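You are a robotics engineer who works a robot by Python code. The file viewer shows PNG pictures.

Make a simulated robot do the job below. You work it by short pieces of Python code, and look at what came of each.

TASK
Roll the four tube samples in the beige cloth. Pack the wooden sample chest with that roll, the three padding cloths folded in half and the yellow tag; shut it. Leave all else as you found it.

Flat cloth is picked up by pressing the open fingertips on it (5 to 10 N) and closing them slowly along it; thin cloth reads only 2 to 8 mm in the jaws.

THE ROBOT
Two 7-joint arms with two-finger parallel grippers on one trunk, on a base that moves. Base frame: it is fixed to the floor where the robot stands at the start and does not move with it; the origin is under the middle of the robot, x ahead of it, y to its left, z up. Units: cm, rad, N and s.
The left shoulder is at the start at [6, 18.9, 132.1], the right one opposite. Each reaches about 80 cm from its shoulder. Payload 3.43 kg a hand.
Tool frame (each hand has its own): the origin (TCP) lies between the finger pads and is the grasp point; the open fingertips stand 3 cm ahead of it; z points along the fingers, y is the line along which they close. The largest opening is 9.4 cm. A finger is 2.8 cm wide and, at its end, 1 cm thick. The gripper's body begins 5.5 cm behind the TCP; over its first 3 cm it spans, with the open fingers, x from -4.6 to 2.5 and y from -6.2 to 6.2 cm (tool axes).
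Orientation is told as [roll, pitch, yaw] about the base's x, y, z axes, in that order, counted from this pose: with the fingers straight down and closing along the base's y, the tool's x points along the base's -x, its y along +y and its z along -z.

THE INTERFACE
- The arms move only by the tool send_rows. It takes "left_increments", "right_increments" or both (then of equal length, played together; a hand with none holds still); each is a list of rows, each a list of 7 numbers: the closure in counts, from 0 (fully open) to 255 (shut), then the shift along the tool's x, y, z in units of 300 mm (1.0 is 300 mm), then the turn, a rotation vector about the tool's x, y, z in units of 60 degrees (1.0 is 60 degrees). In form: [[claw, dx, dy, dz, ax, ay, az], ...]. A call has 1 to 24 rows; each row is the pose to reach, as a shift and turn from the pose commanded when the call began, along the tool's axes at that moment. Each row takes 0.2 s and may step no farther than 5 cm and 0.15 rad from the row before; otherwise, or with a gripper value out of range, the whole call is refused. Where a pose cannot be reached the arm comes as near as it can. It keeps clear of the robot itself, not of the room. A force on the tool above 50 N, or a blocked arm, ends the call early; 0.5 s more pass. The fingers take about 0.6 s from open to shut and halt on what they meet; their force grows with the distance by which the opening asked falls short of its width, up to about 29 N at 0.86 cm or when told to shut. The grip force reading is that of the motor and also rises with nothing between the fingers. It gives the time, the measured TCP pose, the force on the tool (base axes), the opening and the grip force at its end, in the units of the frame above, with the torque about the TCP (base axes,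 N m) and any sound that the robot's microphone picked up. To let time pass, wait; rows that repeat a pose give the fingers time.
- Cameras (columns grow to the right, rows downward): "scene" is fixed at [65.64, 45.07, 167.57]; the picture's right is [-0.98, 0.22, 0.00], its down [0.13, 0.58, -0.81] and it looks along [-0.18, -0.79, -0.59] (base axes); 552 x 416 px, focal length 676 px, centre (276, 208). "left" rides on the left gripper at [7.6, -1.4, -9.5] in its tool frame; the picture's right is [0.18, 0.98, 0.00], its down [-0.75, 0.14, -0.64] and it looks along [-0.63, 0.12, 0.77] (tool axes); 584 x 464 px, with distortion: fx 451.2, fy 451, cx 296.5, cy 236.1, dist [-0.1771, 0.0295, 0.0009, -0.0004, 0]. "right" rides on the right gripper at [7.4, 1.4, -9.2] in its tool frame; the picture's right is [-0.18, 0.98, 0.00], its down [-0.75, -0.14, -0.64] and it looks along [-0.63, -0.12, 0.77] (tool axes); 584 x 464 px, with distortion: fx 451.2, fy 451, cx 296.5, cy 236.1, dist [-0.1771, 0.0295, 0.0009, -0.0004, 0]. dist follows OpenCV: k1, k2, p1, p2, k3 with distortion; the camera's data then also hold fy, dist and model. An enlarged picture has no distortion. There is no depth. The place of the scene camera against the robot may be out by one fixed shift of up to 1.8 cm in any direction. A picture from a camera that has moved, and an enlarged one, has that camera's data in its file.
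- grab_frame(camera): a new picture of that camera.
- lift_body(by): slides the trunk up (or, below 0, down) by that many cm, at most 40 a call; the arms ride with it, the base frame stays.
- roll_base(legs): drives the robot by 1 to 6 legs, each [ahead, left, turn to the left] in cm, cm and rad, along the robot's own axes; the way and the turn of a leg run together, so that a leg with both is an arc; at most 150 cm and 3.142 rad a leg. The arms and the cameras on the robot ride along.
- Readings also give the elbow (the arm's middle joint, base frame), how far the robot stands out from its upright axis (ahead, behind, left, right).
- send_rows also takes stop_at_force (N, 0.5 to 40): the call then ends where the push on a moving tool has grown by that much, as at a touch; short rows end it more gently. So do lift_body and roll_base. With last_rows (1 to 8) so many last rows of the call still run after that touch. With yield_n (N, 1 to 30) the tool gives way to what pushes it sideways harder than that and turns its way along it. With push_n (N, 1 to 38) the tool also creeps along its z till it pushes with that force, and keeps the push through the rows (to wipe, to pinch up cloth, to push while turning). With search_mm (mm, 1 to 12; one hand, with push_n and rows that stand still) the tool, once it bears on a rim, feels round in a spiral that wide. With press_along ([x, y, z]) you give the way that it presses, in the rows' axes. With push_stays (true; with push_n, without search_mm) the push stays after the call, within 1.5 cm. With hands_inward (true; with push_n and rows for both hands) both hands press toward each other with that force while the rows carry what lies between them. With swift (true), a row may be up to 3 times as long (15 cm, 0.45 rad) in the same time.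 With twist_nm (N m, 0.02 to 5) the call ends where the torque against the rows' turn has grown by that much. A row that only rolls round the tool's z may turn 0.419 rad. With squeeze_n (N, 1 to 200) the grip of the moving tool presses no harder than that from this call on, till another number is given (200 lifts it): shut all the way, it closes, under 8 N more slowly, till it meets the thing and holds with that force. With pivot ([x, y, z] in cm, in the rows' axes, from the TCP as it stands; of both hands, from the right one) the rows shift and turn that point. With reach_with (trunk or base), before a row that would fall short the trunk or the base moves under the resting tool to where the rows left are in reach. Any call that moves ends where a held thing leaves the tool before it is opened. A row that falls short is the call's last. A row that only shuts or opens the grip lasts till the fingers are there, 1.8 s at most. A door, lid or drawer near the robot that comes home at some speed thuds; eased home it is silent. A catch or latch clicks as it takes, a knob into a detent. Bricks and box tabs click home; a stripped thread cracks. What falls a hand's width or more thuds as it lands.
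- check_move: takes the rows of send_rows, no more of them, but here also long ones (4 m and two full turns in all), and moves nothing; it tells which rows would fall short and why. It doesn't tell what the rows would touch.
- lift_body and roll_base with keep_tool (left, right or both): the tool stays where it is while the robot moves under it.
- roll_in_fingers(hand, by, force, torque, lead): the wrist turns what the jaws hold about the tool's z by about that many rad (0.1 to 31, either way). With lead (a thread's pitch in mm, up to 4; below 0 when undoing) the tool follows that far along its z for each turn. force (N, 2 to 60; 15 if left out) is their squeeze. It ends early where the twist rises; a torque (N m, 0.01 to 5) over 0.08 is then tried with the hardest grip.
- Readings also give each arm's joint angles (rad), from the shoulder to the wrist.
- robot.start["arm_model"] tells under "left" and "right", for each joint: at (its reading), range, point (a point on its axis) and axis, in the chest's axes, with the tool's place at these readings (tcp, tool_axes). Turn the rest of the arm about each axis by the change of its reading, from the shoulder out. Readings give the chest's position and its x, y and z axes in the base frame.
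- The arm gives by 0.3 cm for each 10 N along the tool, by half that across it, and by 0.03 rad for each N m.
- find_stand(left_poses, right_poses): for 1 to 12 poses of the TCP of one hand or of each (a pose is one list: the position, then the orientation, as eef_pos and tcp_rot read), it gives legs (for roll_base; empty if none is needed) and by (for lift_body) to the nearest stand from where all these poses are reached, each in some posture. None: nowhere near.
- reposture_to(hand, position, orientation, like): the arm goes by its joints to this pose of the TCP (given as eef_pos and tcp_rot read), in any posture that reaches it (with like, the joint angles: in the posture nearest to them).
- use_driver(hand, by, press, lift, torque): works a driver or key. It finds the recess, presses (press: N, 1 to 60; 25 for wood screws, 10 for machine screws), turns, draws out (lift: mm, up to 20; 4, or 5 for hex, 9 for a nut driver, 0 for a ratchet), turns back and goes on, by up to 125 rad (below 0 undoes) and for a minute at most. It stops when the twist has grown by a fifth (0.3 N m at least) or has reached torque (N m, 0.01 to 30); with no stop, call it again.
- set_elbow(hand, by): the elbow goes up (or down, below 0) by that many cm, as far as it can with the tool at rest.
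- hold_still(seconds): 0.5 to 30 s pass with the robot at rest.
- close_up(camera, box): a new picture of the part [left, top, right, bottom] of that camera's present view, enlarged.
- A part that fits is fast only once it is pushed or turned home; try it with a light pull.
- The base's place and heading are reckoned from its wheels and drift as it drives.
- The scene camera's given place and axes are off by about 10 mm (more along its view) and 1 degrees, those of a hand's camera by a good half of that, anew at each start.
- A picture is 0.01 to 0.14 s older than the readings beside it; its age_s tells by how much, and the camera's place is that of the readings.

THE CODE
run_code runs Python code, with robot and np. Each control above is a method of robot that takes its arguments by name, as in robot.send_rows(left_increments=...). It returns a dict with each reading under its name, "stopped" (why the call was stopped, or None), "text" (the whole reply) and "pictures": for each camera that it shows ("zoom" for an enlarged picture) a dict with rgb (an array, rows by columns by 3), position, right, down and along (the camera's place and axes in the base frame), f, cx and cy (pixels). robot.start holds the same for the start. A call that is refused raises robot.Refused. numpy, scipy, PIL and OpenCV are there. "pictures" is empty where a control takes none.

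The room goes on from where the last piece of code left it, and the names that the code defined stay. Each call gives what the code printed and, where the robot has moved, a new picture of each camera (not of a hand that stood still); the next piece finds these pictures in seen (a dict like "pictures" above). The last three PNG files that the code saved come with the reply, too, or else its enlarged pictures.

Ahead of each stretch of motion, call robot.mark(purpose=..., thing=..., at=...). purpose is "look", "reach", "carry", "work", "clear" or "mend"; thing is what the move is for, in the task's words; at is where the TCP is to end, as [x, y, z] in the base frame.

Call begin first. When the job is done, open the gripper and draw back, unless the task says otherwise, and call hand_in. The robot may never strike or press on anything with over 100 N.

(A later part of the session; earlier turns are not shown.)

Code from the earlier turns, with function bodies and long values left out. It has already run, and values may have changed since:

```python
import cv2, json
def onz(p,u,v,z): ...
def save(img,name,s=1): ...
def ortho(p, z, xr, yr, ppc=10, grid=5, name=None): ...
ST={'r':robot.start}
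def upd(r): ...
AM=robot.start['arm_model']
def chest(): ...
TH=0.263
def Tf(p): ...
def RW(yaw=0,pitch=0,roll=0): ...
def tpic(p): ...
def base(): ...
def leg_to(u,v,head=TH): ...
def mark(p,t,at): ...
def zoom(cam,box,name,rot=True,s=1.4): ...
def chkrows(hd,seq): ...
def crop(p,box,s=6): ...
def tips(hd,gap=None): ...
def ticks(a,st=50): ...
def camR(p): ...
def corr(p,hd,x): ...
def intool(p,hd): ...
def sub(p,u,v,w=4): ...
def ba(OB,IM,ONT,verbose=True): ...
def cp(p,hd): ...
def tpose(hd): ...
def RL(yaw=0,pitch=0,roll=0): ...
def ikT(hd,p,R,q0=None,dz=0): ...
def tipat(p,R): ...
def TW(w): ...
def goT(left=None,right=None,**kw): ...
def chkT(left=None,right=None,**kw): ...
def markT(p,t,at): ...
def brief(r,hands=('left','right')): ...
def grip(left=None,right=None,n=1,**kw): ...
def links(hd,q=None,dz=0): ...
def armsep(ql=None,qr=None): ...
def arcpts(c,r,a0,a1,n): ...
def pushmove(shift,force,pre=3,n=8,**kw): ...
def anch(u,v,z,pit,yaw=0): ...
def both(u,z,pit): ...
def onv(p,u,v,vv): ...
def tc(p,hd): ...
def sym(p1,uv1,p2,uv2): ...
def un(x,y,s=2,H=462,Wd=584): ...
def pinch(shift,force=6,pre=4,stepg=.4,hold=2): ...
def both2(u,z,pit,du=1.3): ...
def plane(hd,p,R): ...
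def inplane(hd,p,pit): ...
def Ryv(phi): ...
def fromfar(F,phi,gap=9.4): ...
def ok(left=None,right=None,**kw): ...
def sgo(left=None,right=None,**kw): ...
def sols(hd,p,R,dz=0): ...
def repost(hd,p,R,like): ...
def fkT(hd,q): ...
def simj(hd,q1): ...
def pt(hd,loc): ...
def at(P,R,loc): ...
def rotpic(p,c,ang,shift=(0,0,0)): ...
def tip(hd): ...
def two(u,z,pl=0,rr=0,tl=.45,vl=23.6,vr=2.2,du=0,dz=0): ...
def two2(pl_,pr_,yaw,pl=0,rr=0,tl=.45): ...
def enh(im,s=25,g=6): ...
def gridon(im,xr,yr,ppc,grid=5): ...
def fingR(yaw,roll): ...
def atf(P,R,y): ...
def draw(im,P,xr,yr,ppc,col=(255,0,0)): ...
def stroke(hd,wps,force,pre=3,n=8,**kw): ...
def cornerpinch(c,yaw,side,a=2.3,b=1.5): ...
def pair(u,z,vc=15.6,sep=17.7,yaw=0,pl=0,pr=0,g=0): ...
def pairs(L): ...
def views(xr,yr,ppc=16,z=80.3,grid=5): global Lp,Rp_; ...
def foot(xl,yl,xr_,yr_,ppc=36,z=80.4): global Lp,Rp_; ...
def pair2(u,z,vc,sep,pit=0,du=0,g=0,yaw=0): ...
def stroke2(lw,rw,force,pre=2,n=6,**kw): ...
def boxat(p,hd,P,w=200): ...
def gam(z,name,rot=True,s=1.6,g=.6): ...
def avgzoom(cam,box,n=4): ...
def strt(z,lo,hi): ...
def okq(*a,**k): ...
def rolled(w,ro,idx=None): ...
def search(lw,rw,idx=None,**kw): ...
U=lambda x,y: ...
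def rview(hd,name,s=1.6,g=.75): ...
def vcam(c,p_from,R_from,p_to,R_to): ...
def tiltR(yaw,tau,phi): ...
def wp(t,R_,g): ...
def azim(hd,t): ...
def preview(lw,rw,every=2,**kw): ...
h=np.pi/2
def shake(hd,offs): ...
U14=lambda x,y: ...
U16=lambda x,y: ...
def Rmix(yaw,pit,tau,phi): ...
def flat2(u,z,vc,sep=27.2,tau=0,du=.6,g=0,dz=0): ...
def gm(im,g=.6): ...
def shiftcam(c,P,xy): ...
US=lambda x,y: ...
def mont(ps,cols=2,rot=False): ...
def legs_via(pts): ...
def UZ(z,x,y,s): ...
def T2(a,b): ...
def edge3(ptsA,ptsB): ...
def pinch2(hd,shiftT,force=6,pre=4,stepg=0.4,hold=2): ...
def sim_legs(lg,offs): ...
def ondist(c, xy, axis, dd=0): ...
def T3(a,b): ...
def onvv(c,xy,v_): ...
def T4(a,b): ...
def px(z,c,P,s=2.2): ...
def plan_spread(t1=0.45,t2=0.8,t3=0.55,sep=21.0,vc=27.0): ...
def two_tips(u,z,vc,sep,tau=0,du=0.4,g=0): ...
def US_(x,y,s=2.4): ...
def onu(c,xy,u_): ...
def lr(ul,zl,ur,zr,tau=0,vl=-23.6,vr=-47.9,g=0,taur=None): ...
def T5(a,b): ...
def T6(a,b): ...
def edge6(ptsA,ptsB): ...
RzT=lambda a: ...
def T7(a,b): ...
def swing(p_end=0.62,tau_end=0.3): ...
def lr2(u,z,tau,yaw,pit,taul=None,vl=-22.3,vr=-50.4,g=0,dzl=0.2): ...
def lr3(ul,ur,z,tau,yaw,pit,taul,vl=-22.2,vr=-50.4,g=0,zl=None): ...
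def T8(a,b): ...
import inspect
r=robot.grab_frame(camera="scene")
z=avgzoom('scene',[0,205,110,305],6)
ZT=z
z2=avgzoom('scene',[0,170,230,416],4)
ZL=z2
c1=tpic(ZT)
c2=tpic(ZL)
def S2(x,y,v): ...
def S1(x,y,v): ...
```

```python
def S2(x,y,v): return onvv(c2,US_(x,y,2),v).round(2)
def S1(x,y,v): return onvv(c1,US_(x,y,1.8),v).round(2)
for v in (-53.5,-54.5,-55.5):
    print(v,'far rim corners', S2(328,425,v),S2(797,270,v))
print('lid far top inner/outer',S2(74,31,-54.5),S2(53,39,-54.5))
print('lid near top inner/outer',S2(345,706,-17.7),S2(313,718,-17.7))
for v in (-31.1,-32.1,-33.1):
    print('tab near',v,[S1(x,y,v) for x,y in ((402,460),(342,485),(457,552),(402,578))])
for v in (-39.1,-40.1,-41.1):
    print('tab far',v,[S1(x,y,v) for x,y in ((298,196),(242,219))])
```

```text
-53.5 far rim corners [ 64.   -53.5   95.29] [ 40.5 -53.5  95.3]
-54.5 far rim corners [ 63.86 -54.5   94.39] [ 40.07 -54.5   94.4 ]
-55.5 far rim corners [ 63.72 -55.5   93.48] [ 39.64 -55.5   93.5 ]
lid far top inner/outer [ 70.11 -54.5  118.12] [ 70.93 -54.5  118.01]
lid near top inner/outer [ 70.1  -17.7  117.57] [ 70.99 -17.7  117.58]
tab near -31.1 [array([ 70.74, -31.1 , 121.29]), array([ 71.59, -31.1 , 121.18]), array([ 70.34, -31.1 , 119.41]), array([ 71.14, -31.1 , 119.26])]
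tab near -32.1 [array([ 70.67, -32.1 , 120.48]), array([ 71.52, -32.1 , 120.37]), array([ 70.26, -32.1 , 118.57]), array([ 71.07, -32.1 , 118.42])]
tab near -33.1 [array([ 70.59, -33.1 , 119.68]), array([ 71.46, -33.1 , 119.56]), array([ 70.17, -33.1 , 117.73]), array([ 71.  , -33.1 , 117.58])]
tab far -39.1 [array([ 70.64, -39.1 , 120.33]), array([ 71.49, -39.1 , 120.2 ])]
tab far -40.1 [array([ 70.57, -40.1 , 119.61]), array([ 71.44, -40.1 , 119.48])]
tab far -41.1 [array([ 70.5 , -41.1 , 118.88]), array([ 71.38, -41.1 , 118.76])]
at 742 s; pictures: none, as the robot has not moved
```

```python
HG=np.array([65.7,-36.1,97.3])
def rr(a): return np.array([-np.cos(a),0,np.sin(a)])
def nn(a): return np.array([np.sin(a),0,np.cos(a)])
def lidR(g,beta,s,camout=True):
    z=s*np.cos(beta)*np.array([0,1.,0])-np.sin(beta)*rr(g)
    x=s*np.sin(beta)*np.array([0,1.,0])+np.cos(beta)*rr(g)
    if not camout: x=-x
    y=np.cross(z,x); return np.stack([x,y,z],1)
def marg(hd,q):
    rg=np.array(AM[hd]['range']);return float(np.min(np.minimum(q-rg[:,0],rg[:,1]-q)))
def sweep(hd,s,beta,db=(0,0),dz=0,lag=(0,0),camout=True,q0=None,N=9):
    qs=[];es=[];q=q0
    for k in np.linspace(0,1,N):
        a=np.radians(105)*(1-k); g=a+np.radians(lag[0]*(1-k)+lag[1]*k)
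        b=beta if np.isscalar(beta) else beta[0]*(1-k)+beta[1]*k
        R=lidR(g,b,s,camout); t=HG+24*rr(a)+.5*nn(a)
        p=tipat(t,R)-np.array([db[0],db[1],0])
        if q is None:
            best=None
            for q_ in ([0,.6,.3,1.6,0,-.8,0],[0,.6,.3,1.6,1.2,-1,0],[0,.6,.3,1.6,-1.2,-1,0],[0,.6,.3,1.6,0,.5,1.5],[0,.6,.3,1.6,0,.5,-1.5],[0,.6,.3,1.6,1.8,-1,-2],[0,.6,.3,1.6,-1.8,-1,2]):
                qq,e=ikT(hd,p,R,np.array(q_,float),dz)
                sc=e*5-marg(hd,qq)
                if best is None or sc<best[0]: best=(sc,qq,e)
            q,e=best[1:]
        else: q,e=ikT(hd,p,R,q,dz)
        qs.append(q);es.append(e)
    return np.array(qs),np.array(es)
import time
t0=time.time()
for hd,s in (('right',1),('left',-1)):
  for beta in (30,45,60):
    for db in ((0,0),(0,12),(0,20)):
        qs,es=sweep(hd,s,np.radians(beta),db,0)
        print(hd,beta,db,'err',es.max().round(2),'marg',round(min(marg(hd,q) for q in qs),2),'step',np.abs(np.diff(qs,axis=0)).max().round(2),qs[0].round(1),qs[-1].round(1))
print(time.time()-t0)
```

```text
right 30 (0, 0) err 27.59 marg 0.02 step 0.95 [ 0.2  1.2 -0.   0.9 -2.2 -1.6 -1.8] [-0.3 -0.3  1.6  1.4 -2.2 -0.3 -3. ]
right 30 (0, 12) err 27.42 marg 0.02 step 0.9 [ 0.4  1.6 -0.2  0.3 -2.2 -1.9 -1.7] [ 0.7  0.8  1.6  0.1 -2.3 -1.5 -3. ]
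right 30 (0, 20) err 26.53 marg 0.02 step 0.77 [ 0.5  1.6 -0.2  0.3 -2.2 -2.  -1.7] [ 1.   0.8  1.6  0.1 -2.3 -1.6 -3. ]
right 45 (0, 0) err 27.27 marg 0.02 step 0.57 [ 0.1  1.2 -0.   0.7 -2.4 -1.6 -1.7] [-0.5 -0.3  1.6  1.5 -2.  -0.1 -3. ]
right 45 (0, 12) err 28.69 marg 0.02 step 0.87 [ 0.3  1.5 -0.2  0.3 -2.4 -1.9 -1.6] [ 0.3 -0.3  1.6  1.4 -2.3 -0.5 -3. ]
right 45 (0, 20) err 26.69 marg 0.02 step 0.89 [ 0.4  1.5 -0.2  0.3 -2.5 -1.9 -1.8] [ 1.   0.8  1.6  0.1 -2.3 -1.5 -3. ]
right 60 (0, 0) err 22.23 marg 0.02 step 2.49 [ 0.   1.2 -0.1  0.6 -2.6 -1.6 -1.5] [-2.2  1.9  0.1  2.3 -1.5  0.9 -0.5]
right 60 (0, 12) err 28.35 marg 0.02 step 0.93 [ 0.2  1.4 -0.2  0.3 -2.7 -1.9 -1.6] [ 0.2 -0.3  1.6  1.5 -2.2 -0.3 -3. ]
right 60 (0, 20) err 27.31 marg 0.02 step 1.2 [ 0.3  1.4 -0.2  0.3 -2.7 -1.9 -1.8] [ 1.1  0.8  1.6  0.1 -2.2 -1.5 -3. ]
left 30 (0, 0) err 20.31 marg 0.02 step 1.32 [-0.1  1.1  0.1  0.8 -2.  -1.4 -1.7] [-1.1  0.3  1.6  1.3 -2.8  0.9 -1.7]
left 30 (0, 12) err 17.68 marg 0.02 step 1.32 [-0.3  1.4 -0.1  0.6 -2.  -1.3 -1.5] [-1.2  0.7  1.6  0.6 -2.8  0.9 -1.7]
left 30 (0, 20) err 21.57 marg 0.02 step 1.92 [-0.4  1.6 -0.2  0.3 -2.  -1.2 -1.3] [-1.2  2.7 -0.4  0.1 -2.8  0.9 -1.8]
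left 45 (0, 0) err 15.03 marg 0.02 step 1.54 [-0.2  1.2 -0.   0.7 -2.3 -1.4 -1.5] [-1.1  0.3  1.6  1.2 -2.7  0.9 -1.6]
left 45 (0, 12) err 28.96 marg 0.02 step 2.19 [-0.4  1.5 -0.2  0.3 -2.3 -1.4 -1.2] [-1.3  2.7 -0.4  0.1 -2.5  0.9 -2. ]
left 45 (0, 20) err 24.27 marg 0.02 step 1.83 [-0.5  1.5 -0.2  0.3 -2.3 -1.2 -1.1] [-1.3  2.7 -0.4  0.1 -2.4  0.9 -2.1]
left 60 (0, 0) err 13.22 marg 0.02 step 1.58 [-0.2  1.4 -0.2  0.3 -2.6 -1.6 -1.2] [-1.3  0.4  1.6  1.1 -2.2  0.9 -1.6]
left 60 (0, 12) err 29.19 marg 0.02 step 2.24 [-0.4  1.5 -0.2  0.3 -2.6 -1.4 -1.1] [-1.3  2.7 -0.4  0.1 -2.1  0.9 -2.2]
left 60 (0, 20) err 6.76 marg 0.02 step 1.03 [-0.5  1.5 -0.2  0.3 -2.5 -1.3 -1. ] [-1.4  0.9  1.6  0.1 -2.2  0.9 -2. ]
10.211368799209595
at 742 s; pictures: none, as the robot has not moved
```

```python
def forkR(pitch,side,az=0):
    # fingers pitched forward from vertical; closing direction in the vertical plane; camera toward side*v
    z=np.array([np.sin(pitch),0,-np.cos(pitch)]);x=np.array([0,side*1.,0]);y=np.cross(z,x)
    return RzT(az)@np.stack([x,y,z],1)
sh=Tf(chest()[1]@np.array(AM['right']['point'][1])+chest()[0]);print('right shoulder',sh.round(1))
shl=Tf(chest()[1]@np.array(AM['left']['point'][1])+chest()[0]);print('left shoulder',shl.round(1))
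for du in (0,3.5):
  for dz in (0,9):
    out=[]
    for pit in (0,10,20,30,40):
        R=forkR(np.radians(pit),-1);t=np.array([72.5,-36.1,118.5])
        q,e=ikT('right',tipat(t,R)-[du,11.7,0],R,np.array([0,.8,.3,1.2,0,.6,-1.57]),dz)
        out.append((pit,round(e,1),q[[1,2,3,5]].round(2).tolist()))
    print(du,dz,out)
print('end')
for du in (0,-8,-15,-22):
  for dz in (9,0,-10):
    out=[]
    for pit in (40,55,70):
        R=forkR(np.radians(pit),-1);t=np.array([41,-36.1,96.5])
        q,e=ikT('right',tipat(t,R)-[du,11.7,0],R,np.array([0,.8,.8,2.2,0,-1.2,-1.57]),dz)
        out.append((pit,round(e,1),q[[1,2,3,5]].round(2).tolist()))
    print(du,dz,out)
sp=tpic(r['pictures']['scene'])
for xy in ((900,465),(800,390),(1050,600),(705,260)): print([onz(sp,*US_(*xy,2),z_).round(1) for z_ in (114,118,122)])
```

```text
right shoulder [ 19.6 -47.5 132.8]
left shoulder [ 19.6  -9.8 132.8]
0 0 [(0, 2.0, [0.91, -0.22, 1.41, 0.94]), (10, 0.0, [0.65, 0.23, 1.25, 0.84]), (20, 0.0, [0.5, 0.32, 1.43, 0.54]), (30, 0.0, [0.39, 0.41, 1.57, 0.24]), (40, 0.0, [0.32, 0.49, 1.7, -0.07])]
0 9 [(0, 0.0, [1.02, 0.01, 1.16, 0.94]), (10, 0.0, [0.77, 0.31, 1.24, 0.64]), (20, 0.0, [0.64, 0.42, 1.4, 0.34]), (30, 0.0, [0.53, 0.56, 1.49, 0.04]), (40, 0.0, [0.49, 0.63, 1.59, -0.27])]
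3.5 0 [(0, 0.8, [0.85, -0.22, 1.53, 0.94]), (10, 0.0, [0.51, 0.29, 1.42, 0.75]), (20, 0.0, [0.38, 0.37, 1.58, 0.46]), (30, 0.0, [0.28, 0.45, 1.71, 0.17]), (40, 0.0, [0.24, 0.5, 1.84, -0.14])]
3.5 9 [(0, 0.0, [0.79, 0.28, 1.23, 0.84]), (10, 0.0, [0.65, 0.38, 1.4, 0.54]), (20, 0.0, [0.53, 0.47, 1.54, 0.25]), (30, 0.0, [0.46, 0.56, 1.66, -0.06]), (40, 0.0, [0.4, 0.68, 1.71, -0.35])]
end
0 9 [(40, 0.0, [1.26, 0.99, 1.8, -1.6]), (55, 0.0, [1.48, 1.03, 1.59, -1.92]), (70, 0.0, [1.57, 1.31, 1.08, -1.99])]
0 0 [(40, 0.0, [0.9, 1.06, 2.11, -1.62]), (55, 0.0, [1.09, 1.22, 1.86, -1.98]), (70, 0.4, [1.05, 1.64, 1.31, -1.99])]
0 -10 [(40, 0.0, [0.53, 0.92, 2.54, -1.54]), (55, 0.0, [0.64, 1.26, 2.26, -1.97]), (70, 0.5, [0.6, 1.64, 1.84, -1.99])]
-8 9 [(40, 0.0, [1.18, 0.81, 1.8, -1.34]), (55, 0.0, [1.37, 0.88, 1.63, -1.7]), (70, 0.0, [1.61, 0.85, 1.43, -1.97])]
-8 0 [(40, 0.0, [0.84, 0.82, 2.1, -1.33]), (55, 0.0, [1.0, 0.98, 1.93, -1.73]), (70, 0.0, [1.12, 1.2, 1.59, -1.99])]
-8 -10 [(40, 0.0, [0.48, 0.66, 2.46, -1.16]), (55, 0.0, [0.61, 0.93, 2.3, -1.67]), (70, 0.0, [0.67, 1.26, 1.98, -1.99])]
-15 9 [(40, 0.0, [1.17, 0.66, 1.73, -1.12]), (55, 0.0, [1.33, 0.74, 1.61, -1.49]), (70, 0.0, [1.54, 0.73, 1.42, -1.78])]
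-15 0 [(40, 0.0, [0.84, 0.66, 2.01, -1.07]), (55, 0.0, [0.97, 0.81, 1.9, -1.49]), (70, 0.0, [1.17, 0.88, 1.71, -1.84])]
-15 -10 [(40, 0.0, [0.5, 0.55, 2.29, -0.89]), (55, 0.0, [0.61, 0.74, 2.23, -1.39]), (70, 0.0, [0.76, 0.92, 2.04, -1.81])]
-22 9 [(40, 0.0, [1.2, 0.53, 1.61, -0.89]), (55, 0.0, [1.33, 0.6, 1.52, -1.27]), (70, 0.0, [1.53, 0.6, 1.37, -1.58])]
-22 0 [(40, 0.0, [0.88, 0.54, 1.85, -0.83]), (55, 0.0, [0.99, 0.65, 1.8, -1.26]), (70, 0.0, [1.16, 0.73, 1.65, -1.62])]
-22 -10 [(40, 0.0, [0.57, 0.46, 2.08, -0.66]), (55, 0.0, [0.64, 0.61, 2.08, -1.15]), (70, 0.0, [0.79, 0.75, 1.96, -1.57])]
[array([ 23.8, -23.2, 114. ]), array([ 27.6, -19.5, 118. ]), array([ 31.5, -15.8, 122. ])]
[array([ 24.5, -33. , 114. ]), array([ 28.2, -28.5, 118. ]), array([ 32. , -24.1, 122. ])]
[array([ 24.3,  -9.5, 114. ]), array([ 28.1,  -6.8, 118. ]), array([ 31.9,  -4.2, 122. ])]
[array([ 20.4, -51.1, 114. ]), array([ 24.5, -45.3, 118. ]), array([ 28.6, -39.5, 122. ])]
at 742 s; pictures: none, as the robot has not moved
```

```python
D=np.array([0,11.5,0])
R=RL(.37,0)
for t in ([42.8,37.1,90],[45.6,38.2,80.3]):
    q,e=ikT('left',tipat(t,R)-D,R,np.array([.8,1,.3,1.4,0,.6,-.5]));print(q.round(2),round(e,2))
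R=RL(-h,0)
for t in ([52,-35,86.5],[52,-33,103]):
    q,e=ikT('left',tipat(t,R)-D,R,np.array([-.8,1,.3,1.4,0,.6,.5]));print(q.round(2),round(e,2))
R=forkR(np.radians(20),-1)
for t in ([52,-60,116],[56,-58,120],[50,-62,112]):
    q,e=ikT('right',tipat(t,R)-D,R,np.array([.6,.4,.4,1.9,0,.3,-1.9]));print('R',q.round(2),round(e,2))
print(legs_via([(13.2,-17.3,0)]))
```

```text
[ 0.99  1.11  0.36  1.35  0.    0.32 -0.62] 0.0
[ 0.95  1.53  0.23  0.98  0.    0.41 -0.58] 0.0
[-0.85  1.44  0.17  0.97 -0.    0.57 -0.72] 0.0
[-0.82  0.91  0.22  1.36 -0.    0.65 -0.75] 0.0
R [ 0.78  0.14  0.61  1.77  0.59  0.44 -2.86] 0.0
R [ 0.66  0.21  0.38  1.81  0.45  0.51 -2.6 ] 0.0
R [ 0.86  0.04  0.96  1.53  0.63  0.45 -2.98] 0.0
[[-0.02764955817483779, 11.533391636542534, -0.0020000000000000018]]
at 742 s; pictures: none, as the robot has not moved
```

```python
markT('reach','the yellow tag',tipat([42.8,37.1,90],RL(.37,0)))
r=upd(robot.roll_base(legs=[[0,11.5,0]]));brief(r);print(Tf(np.array([*base()[:2],0])),base()[2]-TH)
LW=[wp([47,8,105],RL(0,0),6.8),wp([43.5,30,98],RL(.3,0),7),wp([42.8,37.1,90],RL(.37,0),7)]
RW=[wp([47,-55,110],RL(.9,0),5)]
preview(LW,RW,every=3)
```

```text
t 743.8 stopped: None
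  left T [ 47.1  -12.11 109.92] [-0.002  0.075 -0.299] F [-0.2  0.5  0.7] gap 6.53 g 0.1 q [-0.47  0.52  0.26  2.08  0.04  0.35  0.13]
  right T [ 46.17 -34.13 109.96] [0.004 0.075 0.295] F [-0.3 -0.1 -0.1] gap 5.98 g 0.1 q [-0.07  0.32  0.5   2.11 -0.04  0.28 -0.18]
   ['stops so far: 2']
[ 13.206 -17.34    0.   ] -0.0030000000000000027
0 d 24.9 sep 24.1 [-0.41  0.5   0.28  2.11  0.03  0.32  0.11] [-0.04  0.32  0.5   2.11 -0.05  0.28 -0.22]
3 d 40.8 sep 37.8 [-0.03  0.46  0.34  2.21 -0.03  0.15 -0.04] [ 0.12  0.3   0.48  2.12 -0.08  0.28 -0.48]
6 d 57.3 sep 37.8 [ 0.39  0.54  0.36  2.15 -0.    0.09 -0.32] [ 0.28  0.31  0.46  2.11 -0.08  0.3  -0.78]
9 d 73.6 sep 37.8 [ 0.73  0.72  0.33  1.95 -0.    0.14 -0.51] [ 0.43  0.33  0.42  2.07 -0.05  0.34 -1.1 ]
12 d 88.9 sep 37.8 [ 0.94  1.02  0.26  1.62  0.    0.25 -0.6 ] [ 0.57  0.36  0.38  2.   -0.01  0.39 -1.4 ]
14 d 94.3 sep 37.8 [ 0.99  1.17  0.22  1.46  0.    0.29 -0.62] [ 0.61  0.38  0.37  1.97  0.    0.42 -1.52]
ok True
at 744 s; pictures: scene, right, left
```

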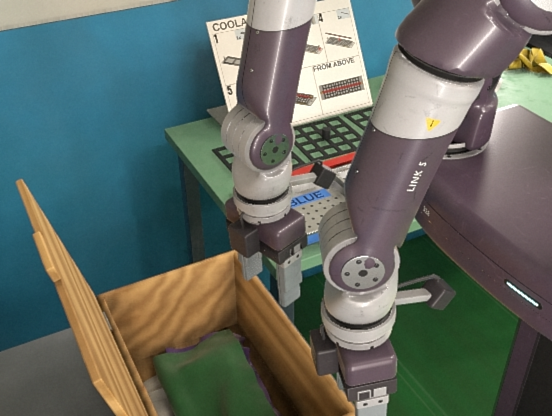

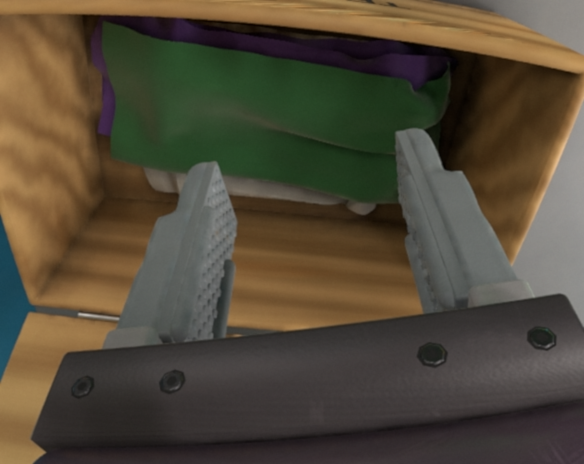

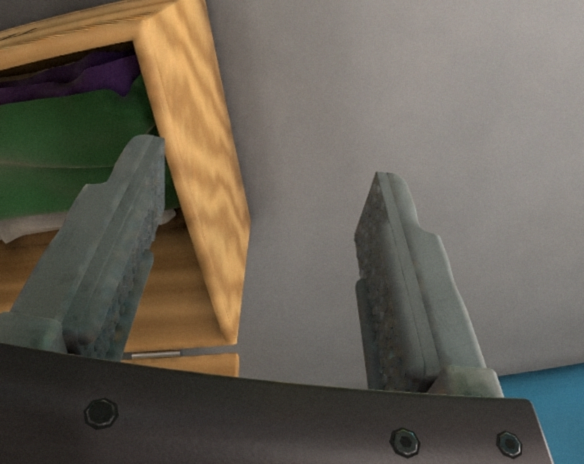

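```python
PR_A=robot.grab_frame(camera='right')['pictures']['right']; PL_A=robot.grab_frame(camera='left')['pictures']['left']
markT('reach','the yellow tag',LW[-1][0])
r=sgo(LW,RW)
p=robot.grab_frame(camera='left')['pictures']['left'];c=cp(p,'left')
save(gm(ortho(c,81.5,(38,56),(28,48),40,2),.8),'/tmp/o.png')
```

```text
t 748.0 stopped: None
  left T [42.86 36.98 93.  ] [-0.002 -0.002  0.367] F [0.3 0.4 0.3] gap 6.83 g 0.1 q [ 0.99  1.14  0.27  1.43  0.01  0.3  -0.63]
  right T [ 46.96 -55.02 112.97] [0.    0.    0.901] F [-0.2  0.1  0.1] gap 5.1 g 0.0 q [ 0.61  0.37  0.38  1.97  0.    0.42 -1.52]
   ['stops so far: 2']
at 748 s; pictures: scene, right, left, o.png
```

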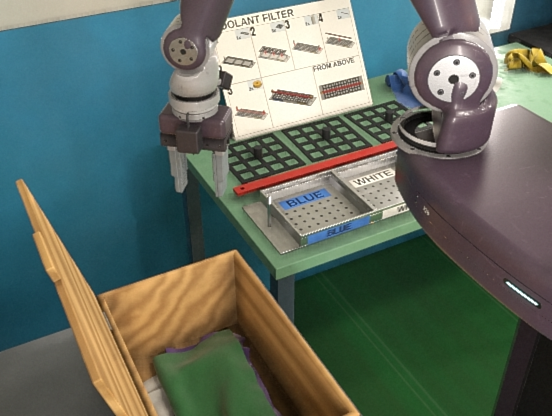

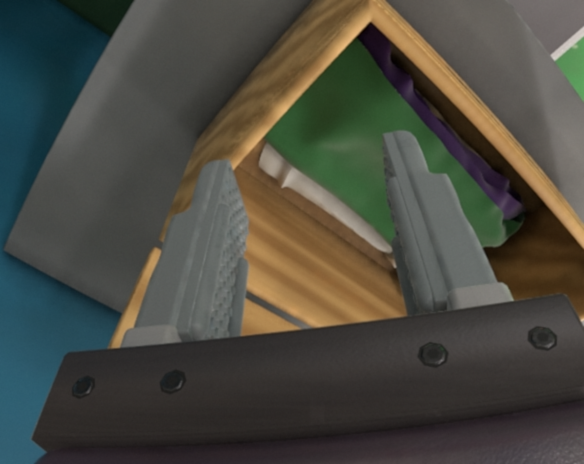

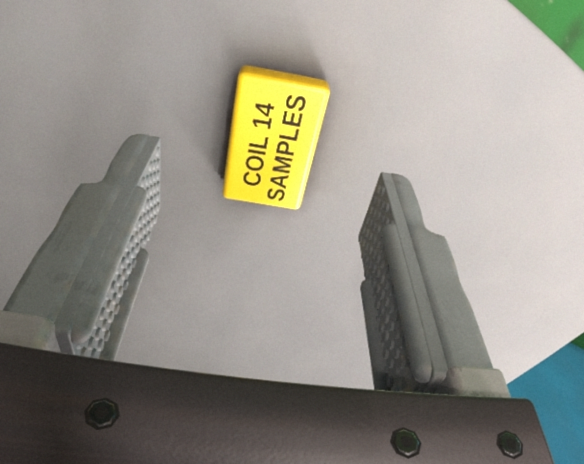

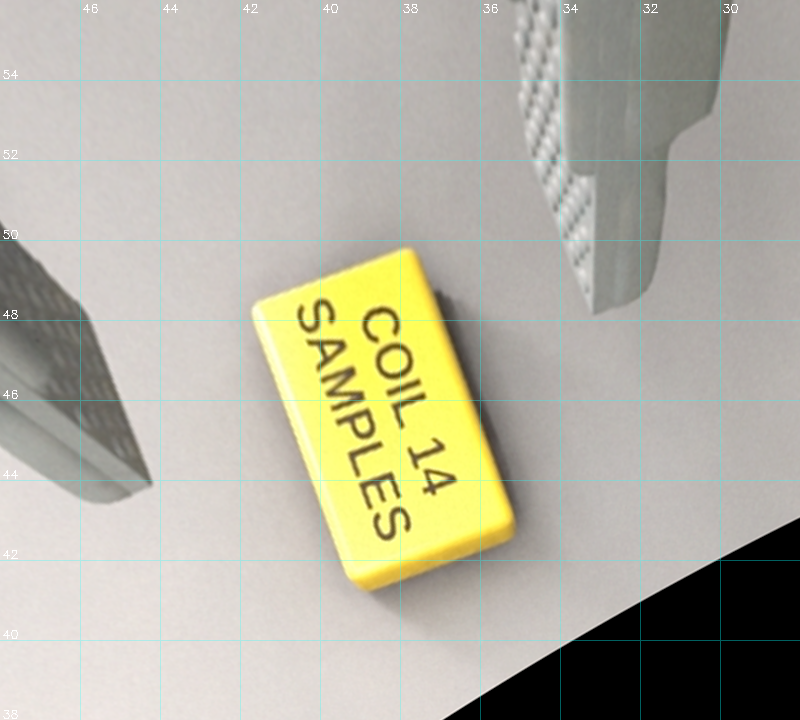

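```python
R=RL(.356,0)
LW=[wp([45.6,38.45,84],R,6.8),wp([45.7,38.5,80.5],R,6.6)]
markT('reach','the yellow tag',LW[-1][0])
r=sgo(LW,None,step=2.5)
F=Tf(r['left_contact_force']); print(F)
p=robot.grab_frame(camera='left')['pictures']['left'];save(p['rgb'],'/tmp/a.png')
r=grip(left=0,squeeze_n=14)
```

```text
t 749.8 stopped: None
  left T [45.67 38.52 83.48] [-0.002  0.002  0.358] F [-0.   0.3  0.5] gap 6.53 g 0.0 q [ 0.95  1.54  0.17  1.03  0.    0.4  -0.6 ]
   ['stops so far: 2']
[-0.019  0.316  0.5  ]
t 751.5 stopped: None
  left T [45.66 38.51 83.49] [0.    0.003 0.358] F [-0.2  0.4  0.7] gap 4.42 g 14.1 q [ 0.95  1.54  0.17  1.03 -0.    0.4  -0.59]
   ['stops so far: 2']
at 751 s; pictures: scene, left, a.png
```

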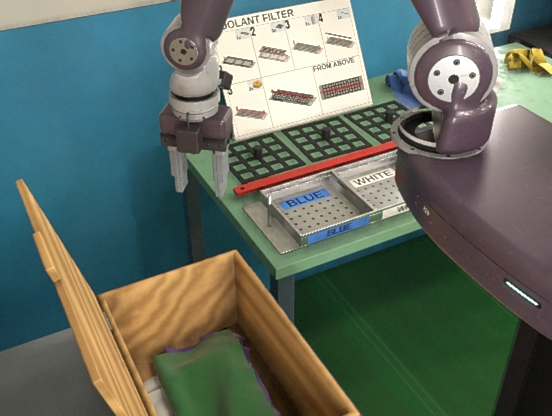

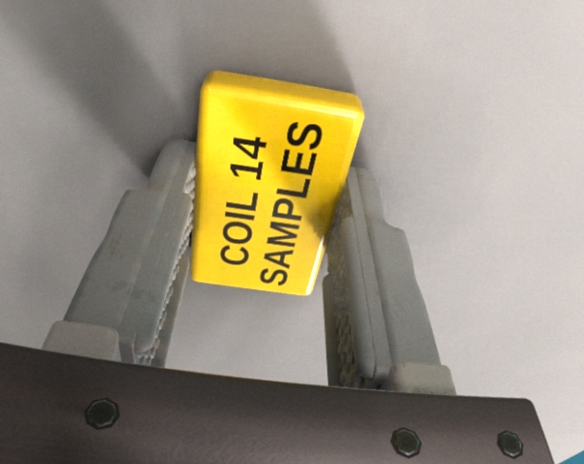

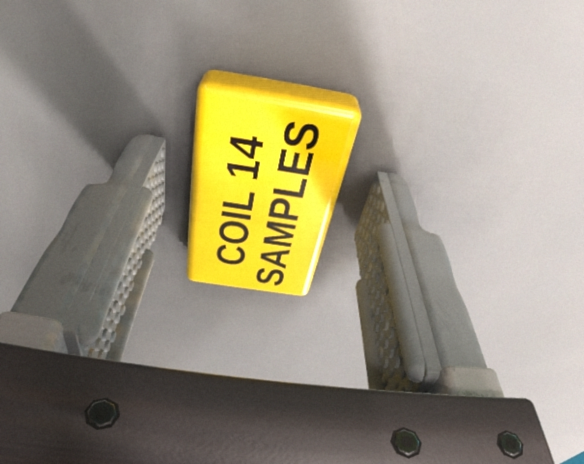

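```python
LW=[wp([45.8,38,88],RL(.33,0),0),wp([48,20,101],RL(-.15,0),0),wp([51.5,-8,103.5],RL(-.95,0),0),wp([52,-27,102],RL(-1.45,0),0),wp([52,-34,96],RL(-h,0),0)]
preview(LW,None,every=4,blend=6)
markT('carry','the yellow tag',LW[-1][0])
r=sgo(LW,None,blend=6)
PL_B=robot.grab_frame(camera='left')['pictures']['left']; PR_B=robot.grab_frame(camera='right')['pictures']['right']
save(gm(ortho(cp(PR_B,'right'),86.3,(40,68),(-56,-16),22,2),.7),'/tmp/o.png')
```

```text
0 d 97.3 sep 37.8 [ 0.95  1.46  0.19  1.1  -0.    0.39 -0.59] [ 0.61  0.37  0.38  1.97  0.    0.42 -1.52]
4 d 86.5 sep 37.8 [ 0.8   0.97  0.33  1.61 -0.    0.23 -0.68] [ 0.61  0.37  0.38  1.97  0.    0.42 -1.52]
8 d 71.8 sep 37.8 [ 0.46  0.63  0.39  1.97 -0.01  0.15 -0.71] [ 0.61  0.37  0.38  1.97  0.    0.42 -1.52]
12 d 56.0 sep 37.7 [-0.05  0.57  0.39  2.04 -0.01  0.15 -0.65] [ 0.61  0.37  0.38  1.97  0.    0.42 -1.52]
16 d 40.3 sep 33.8 [-0.5   0.68  0.31  1.85 -0.    0.31 -0.64] [ 0.61  0.37  0.38  1.97  0.    0.42 -1.52]
20 d 27.4 sep 25.0 [-0.79  1.    0.18  1.44 -0.    0.52 -0.72] [ 0.61  0.37  0.38  1.97  0.    0.42 -1.52]
22 d 25.7 sep 21.6 [-0.84  1.16  0.13  1.27 -0.    0.58 -0.73] [ 0.61  0.37  0.38  1.97  0.    0.42 -1.52]
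ok True
t 757.0 stopped: None
  left T [ 52.01 -34.07  98.82] [ 0.002  0.    -1.567] F [0.2 0.7 0.3] gap 4.42 g 13.6 q [-0.84  1.14  0.16  1.27  0.    0.56 -0.73]
   ['stops so far: 2']
at 757 s; pictures: scene, left, o.png
```

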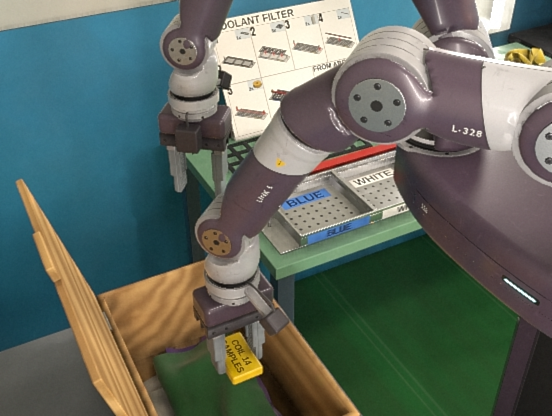

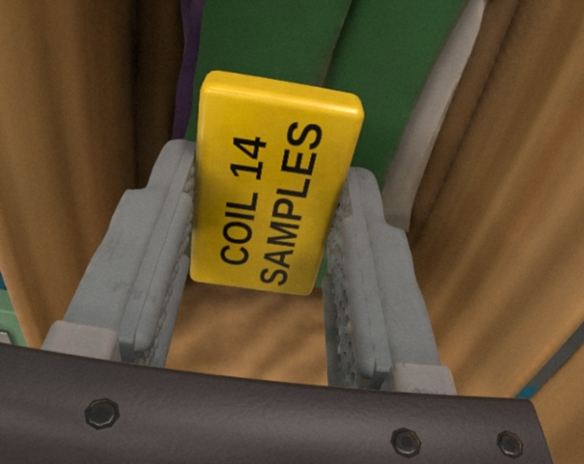

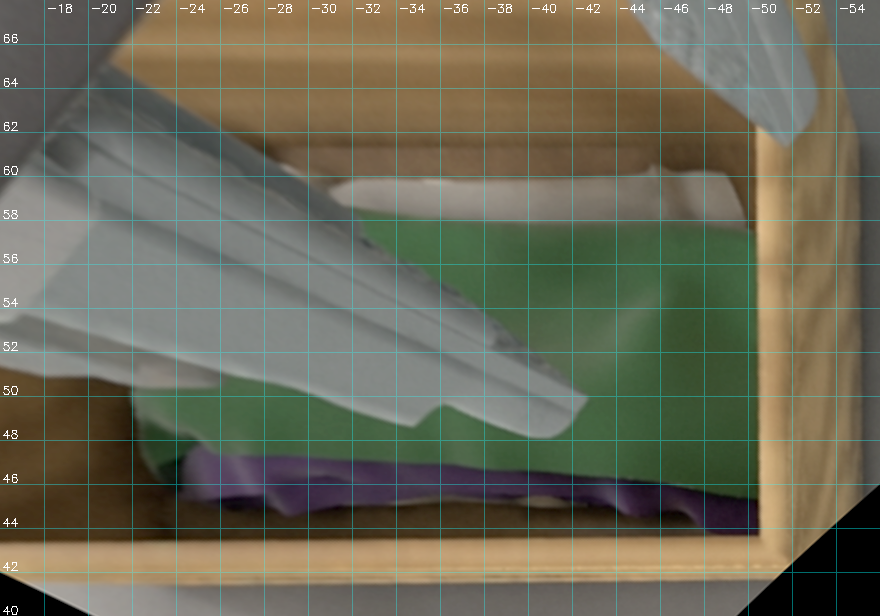

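```python
R=RL(-h,0)
markT('carry','the yellow tag',tipat([51.6,-35.5,86.8],R))
r=sgo([wp([51.6,-35.5,88.6],R,0)],None,step=2.5)
r=goT([wp([51.6,-35.5,85.6],R,0)],None,step=.5,stop_at_force=2.0)
z=avgzoom('scene',[170,300,330,416],3);gam(z,'/tmp/a.png',rot=False,s=1.6,g=.7)
```

```text
t 758.5 stopped: None
  left T [ 51.59 -35.45  91.61] [-0.002  0.004 -1.576] F [0.1 0.2 0.1] gap 4.42 g 13.5 q [-0.86  1.39  0.14  1.05  0.    0.56 -0.71]
   ['stops so far: 2']
t 760.4 stopped: stopped in row 7 (left hand): the force on the tool changed by as much as was asked; the commanded pose now lies on the row's line, as far along as the tool got
  left T [ 51.64 -35.5   89.38] [ 0.002  0.002 -1.567] F [0.1 0.4 2.6] gap 4.42 g 13.6 q [-0.86  1.46  0.13  0.99 -0.    0.56 -0.7 ]
   ['stops so far: 2', "stopped in row 7 (left hand): the force on the tool changed by as much as was asked; the commanded pose now lies on the row's line, as far along as the tool got"]
at 761 s; pictures: scene, left, a.png
```

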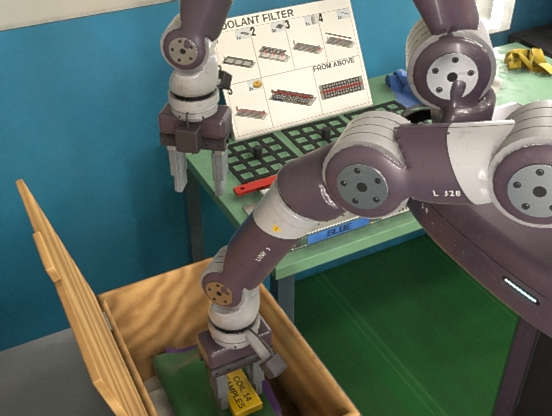

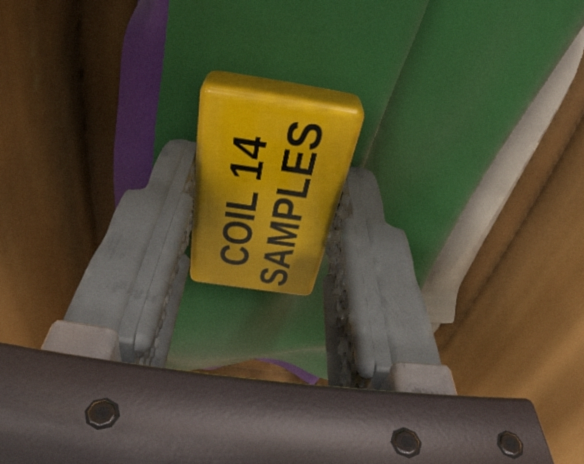

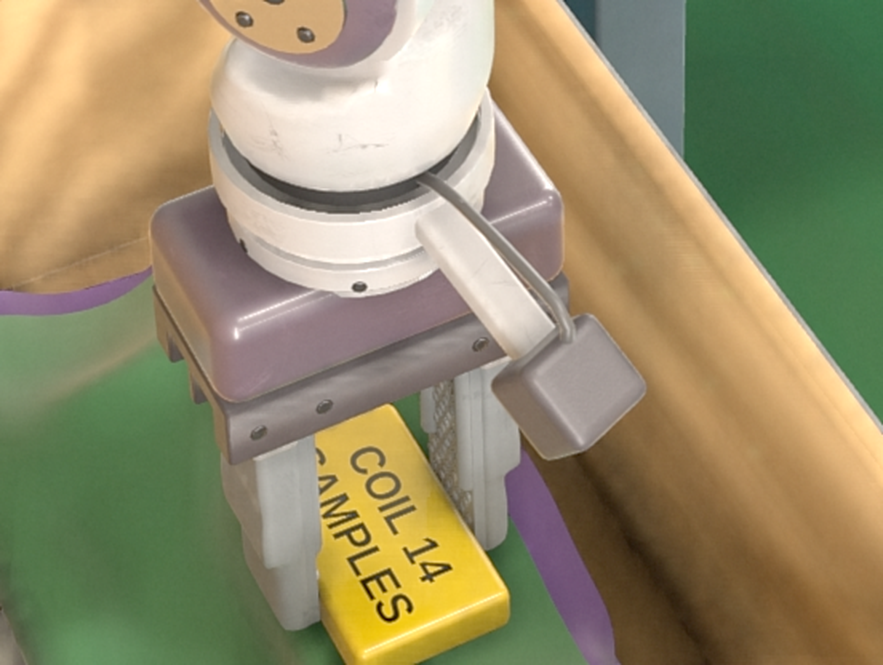

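```python
LW=[wp([51.6,-35.5,91],R,6.0),wp([51.3,-34,102],R,6.5),wp([49,-18,110],R,8),wp([47,-6,114],R,9.4)]
preview(LW,None,every=3,blend=5)
markT('clear','the yellow tag',LW[-1][0])
r=grip(left=5.8,squeeze_n=200)
r=sgo(LW,None,blend=5)
PL_C=robot.grab_frame(camera='left')['pictures']['left']; PR_C=robot.grab_frame(camera='right')['pictures']['right']
save(gm(PR_C['rgb'][::-1,::-1],.7),'/tmp/a.png',1.6);save(gm(PL_C['rgb'][::-1,::-1],.7),'/tmp/b.png',1.6)
```

```text
0 d 29.6 sep 20.3 [-0.86  1.4   0.14  1.04 -0.    0.57 -0.7 ] [ 0.61  0.35  0.43  1.94  0.    0.42 -1.52]
3 d 23.9 sep 21.6 [-0.85  1.04  0.17  1.34  0.    0.6  -0.72] [ 0.61  0.35  0.43  1.94  0.    0.42 -1.52]
6 d 30.5 sep 27.6 [-0.72  0.68  0.25  1.72  0.    0.49 -0.85] [ 0.61  0.35  0.43  1.94  0.    0.42 -1.52]
9 d 41.2 sep 33.8 [-0.5   0.38  0.29  2.04  0.    0.42 -1.07] [ 0.61  0.35  0.43  1.94  0.    0.42 -1.52]
12 d 49.4 sep 37.7 [-0.27  0.21  0.3   2.21  0.    0.42 -1.3 ] [ 0.61  0.35  0.43  1.94  0.    0.42 -1.52]
ok True
t 761.4 stopped: None
  left T [ 51.6 -35.4  89.4] [ 0.002  0.003 -1.567] F [0.1 0.4 0.8] gap 5.81 g 0.0 q [-0.86  1.46  0.13  0.99 -0.    0.56 -0.7 ]
   ['stops so far: 2']
t 764.5 stopped: None
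  left T [ 47.13  -5.94 116.91] [ 0.002 -0.005 -1.574] F [0.1 0.3 0.3] gap 9.21 g 0.1 q [-0.27  0.18  0.35  2.18  0.01  0.43 -1.31]
   ['stops so far: 2']
at 764 s; pictures: scene, left, a.png, b.png
```

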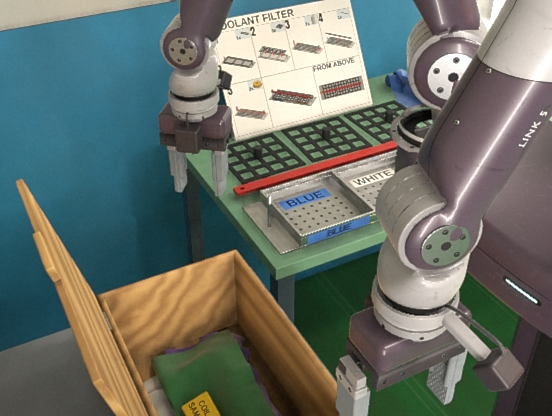

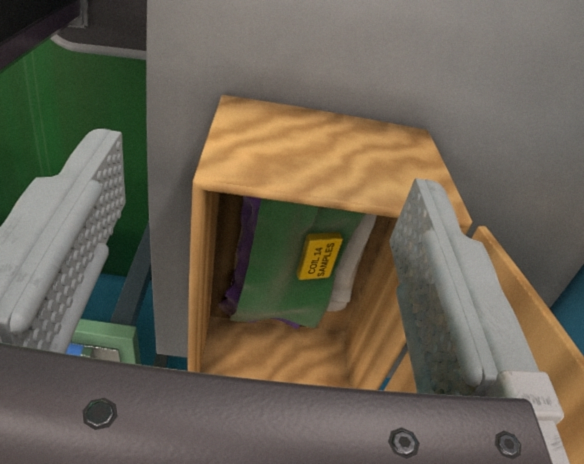

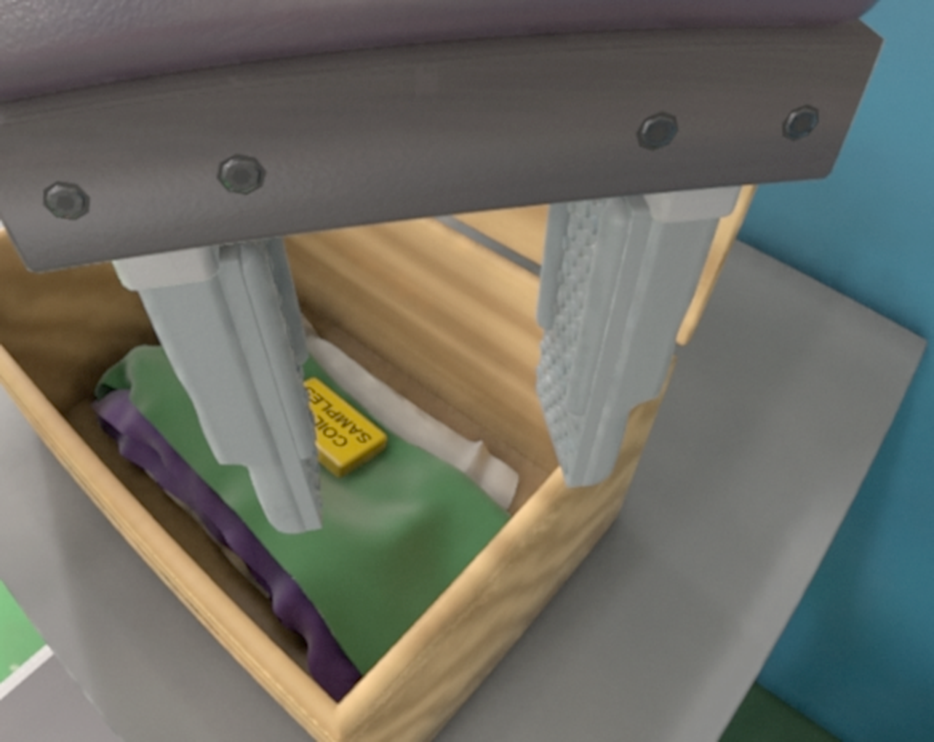

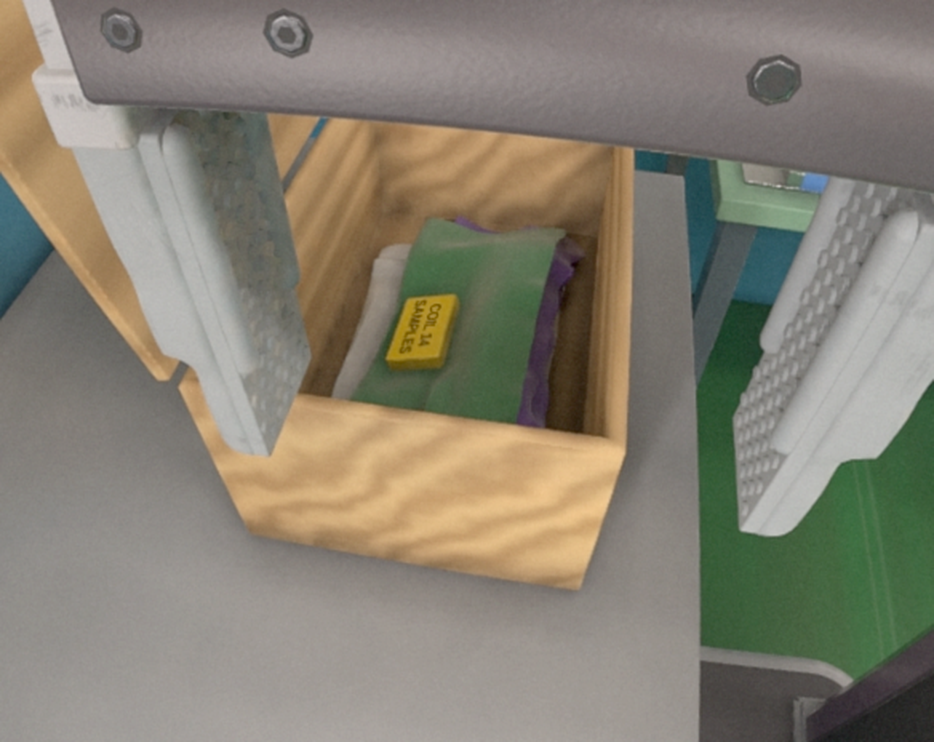

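```python
def findpics(o,path,depth=0,out=None):
    if isinstance(o,dict):
        if 'rgb' in o and 'position' in o: out.append((path,o));return
        if depth<3:
            for k,v in o.items(): findpics(v,path+'.'+str(k),depth+1,out)
    elif isinstance(o,(list,tuple)) and depth<2 and len(o)<60:
        for i,v in enumerate(o): findpics(v,path+'[%d]'%i,depth+1,out)
ALL=[]
for k,v in list(globals().items()):
    if not k.startswith('_') and k not in('ALL',): findpics(v,k,0,ALL)
seenid=set();U_=[]
for k,p_ in ALL:
    if id(p_['rgb']) in seenid: continue
    seenid.add(id(p_['rgb']));U_.append((k,p_))
print(len(U_))
def sheet(items,name,w=184,hh=146,cols=8):
    rows=(len(items)+cols-1)//cols;S=np.zeros((rows*hh,cols*w,3),np.uint8)
    for i,(k,p_) in enumerate(items):
        im=cv2.resize(np.asarray(p_['rgb']).astype(np.uint8),(w,hh),interpolation=cv2.INTER_AREA).copy()
        cv2.putText(im,k[:18],(2,12),0,.42,(255,0,0),1);S[(i//cols)*hh:(i//cols+1)*hh,(i%cols)*w:(i%cols+1)*w]=im
    save(S,name)
n=len(U_);m=(n+2)//3
for j in range(3): sheet(U_[j*m:(j+1)*m],'/tmp/sheet%d.png'%j)
```

```text
184
at 764 s; pictures: sheet0.png, sheet1.png, sheet2.png
```

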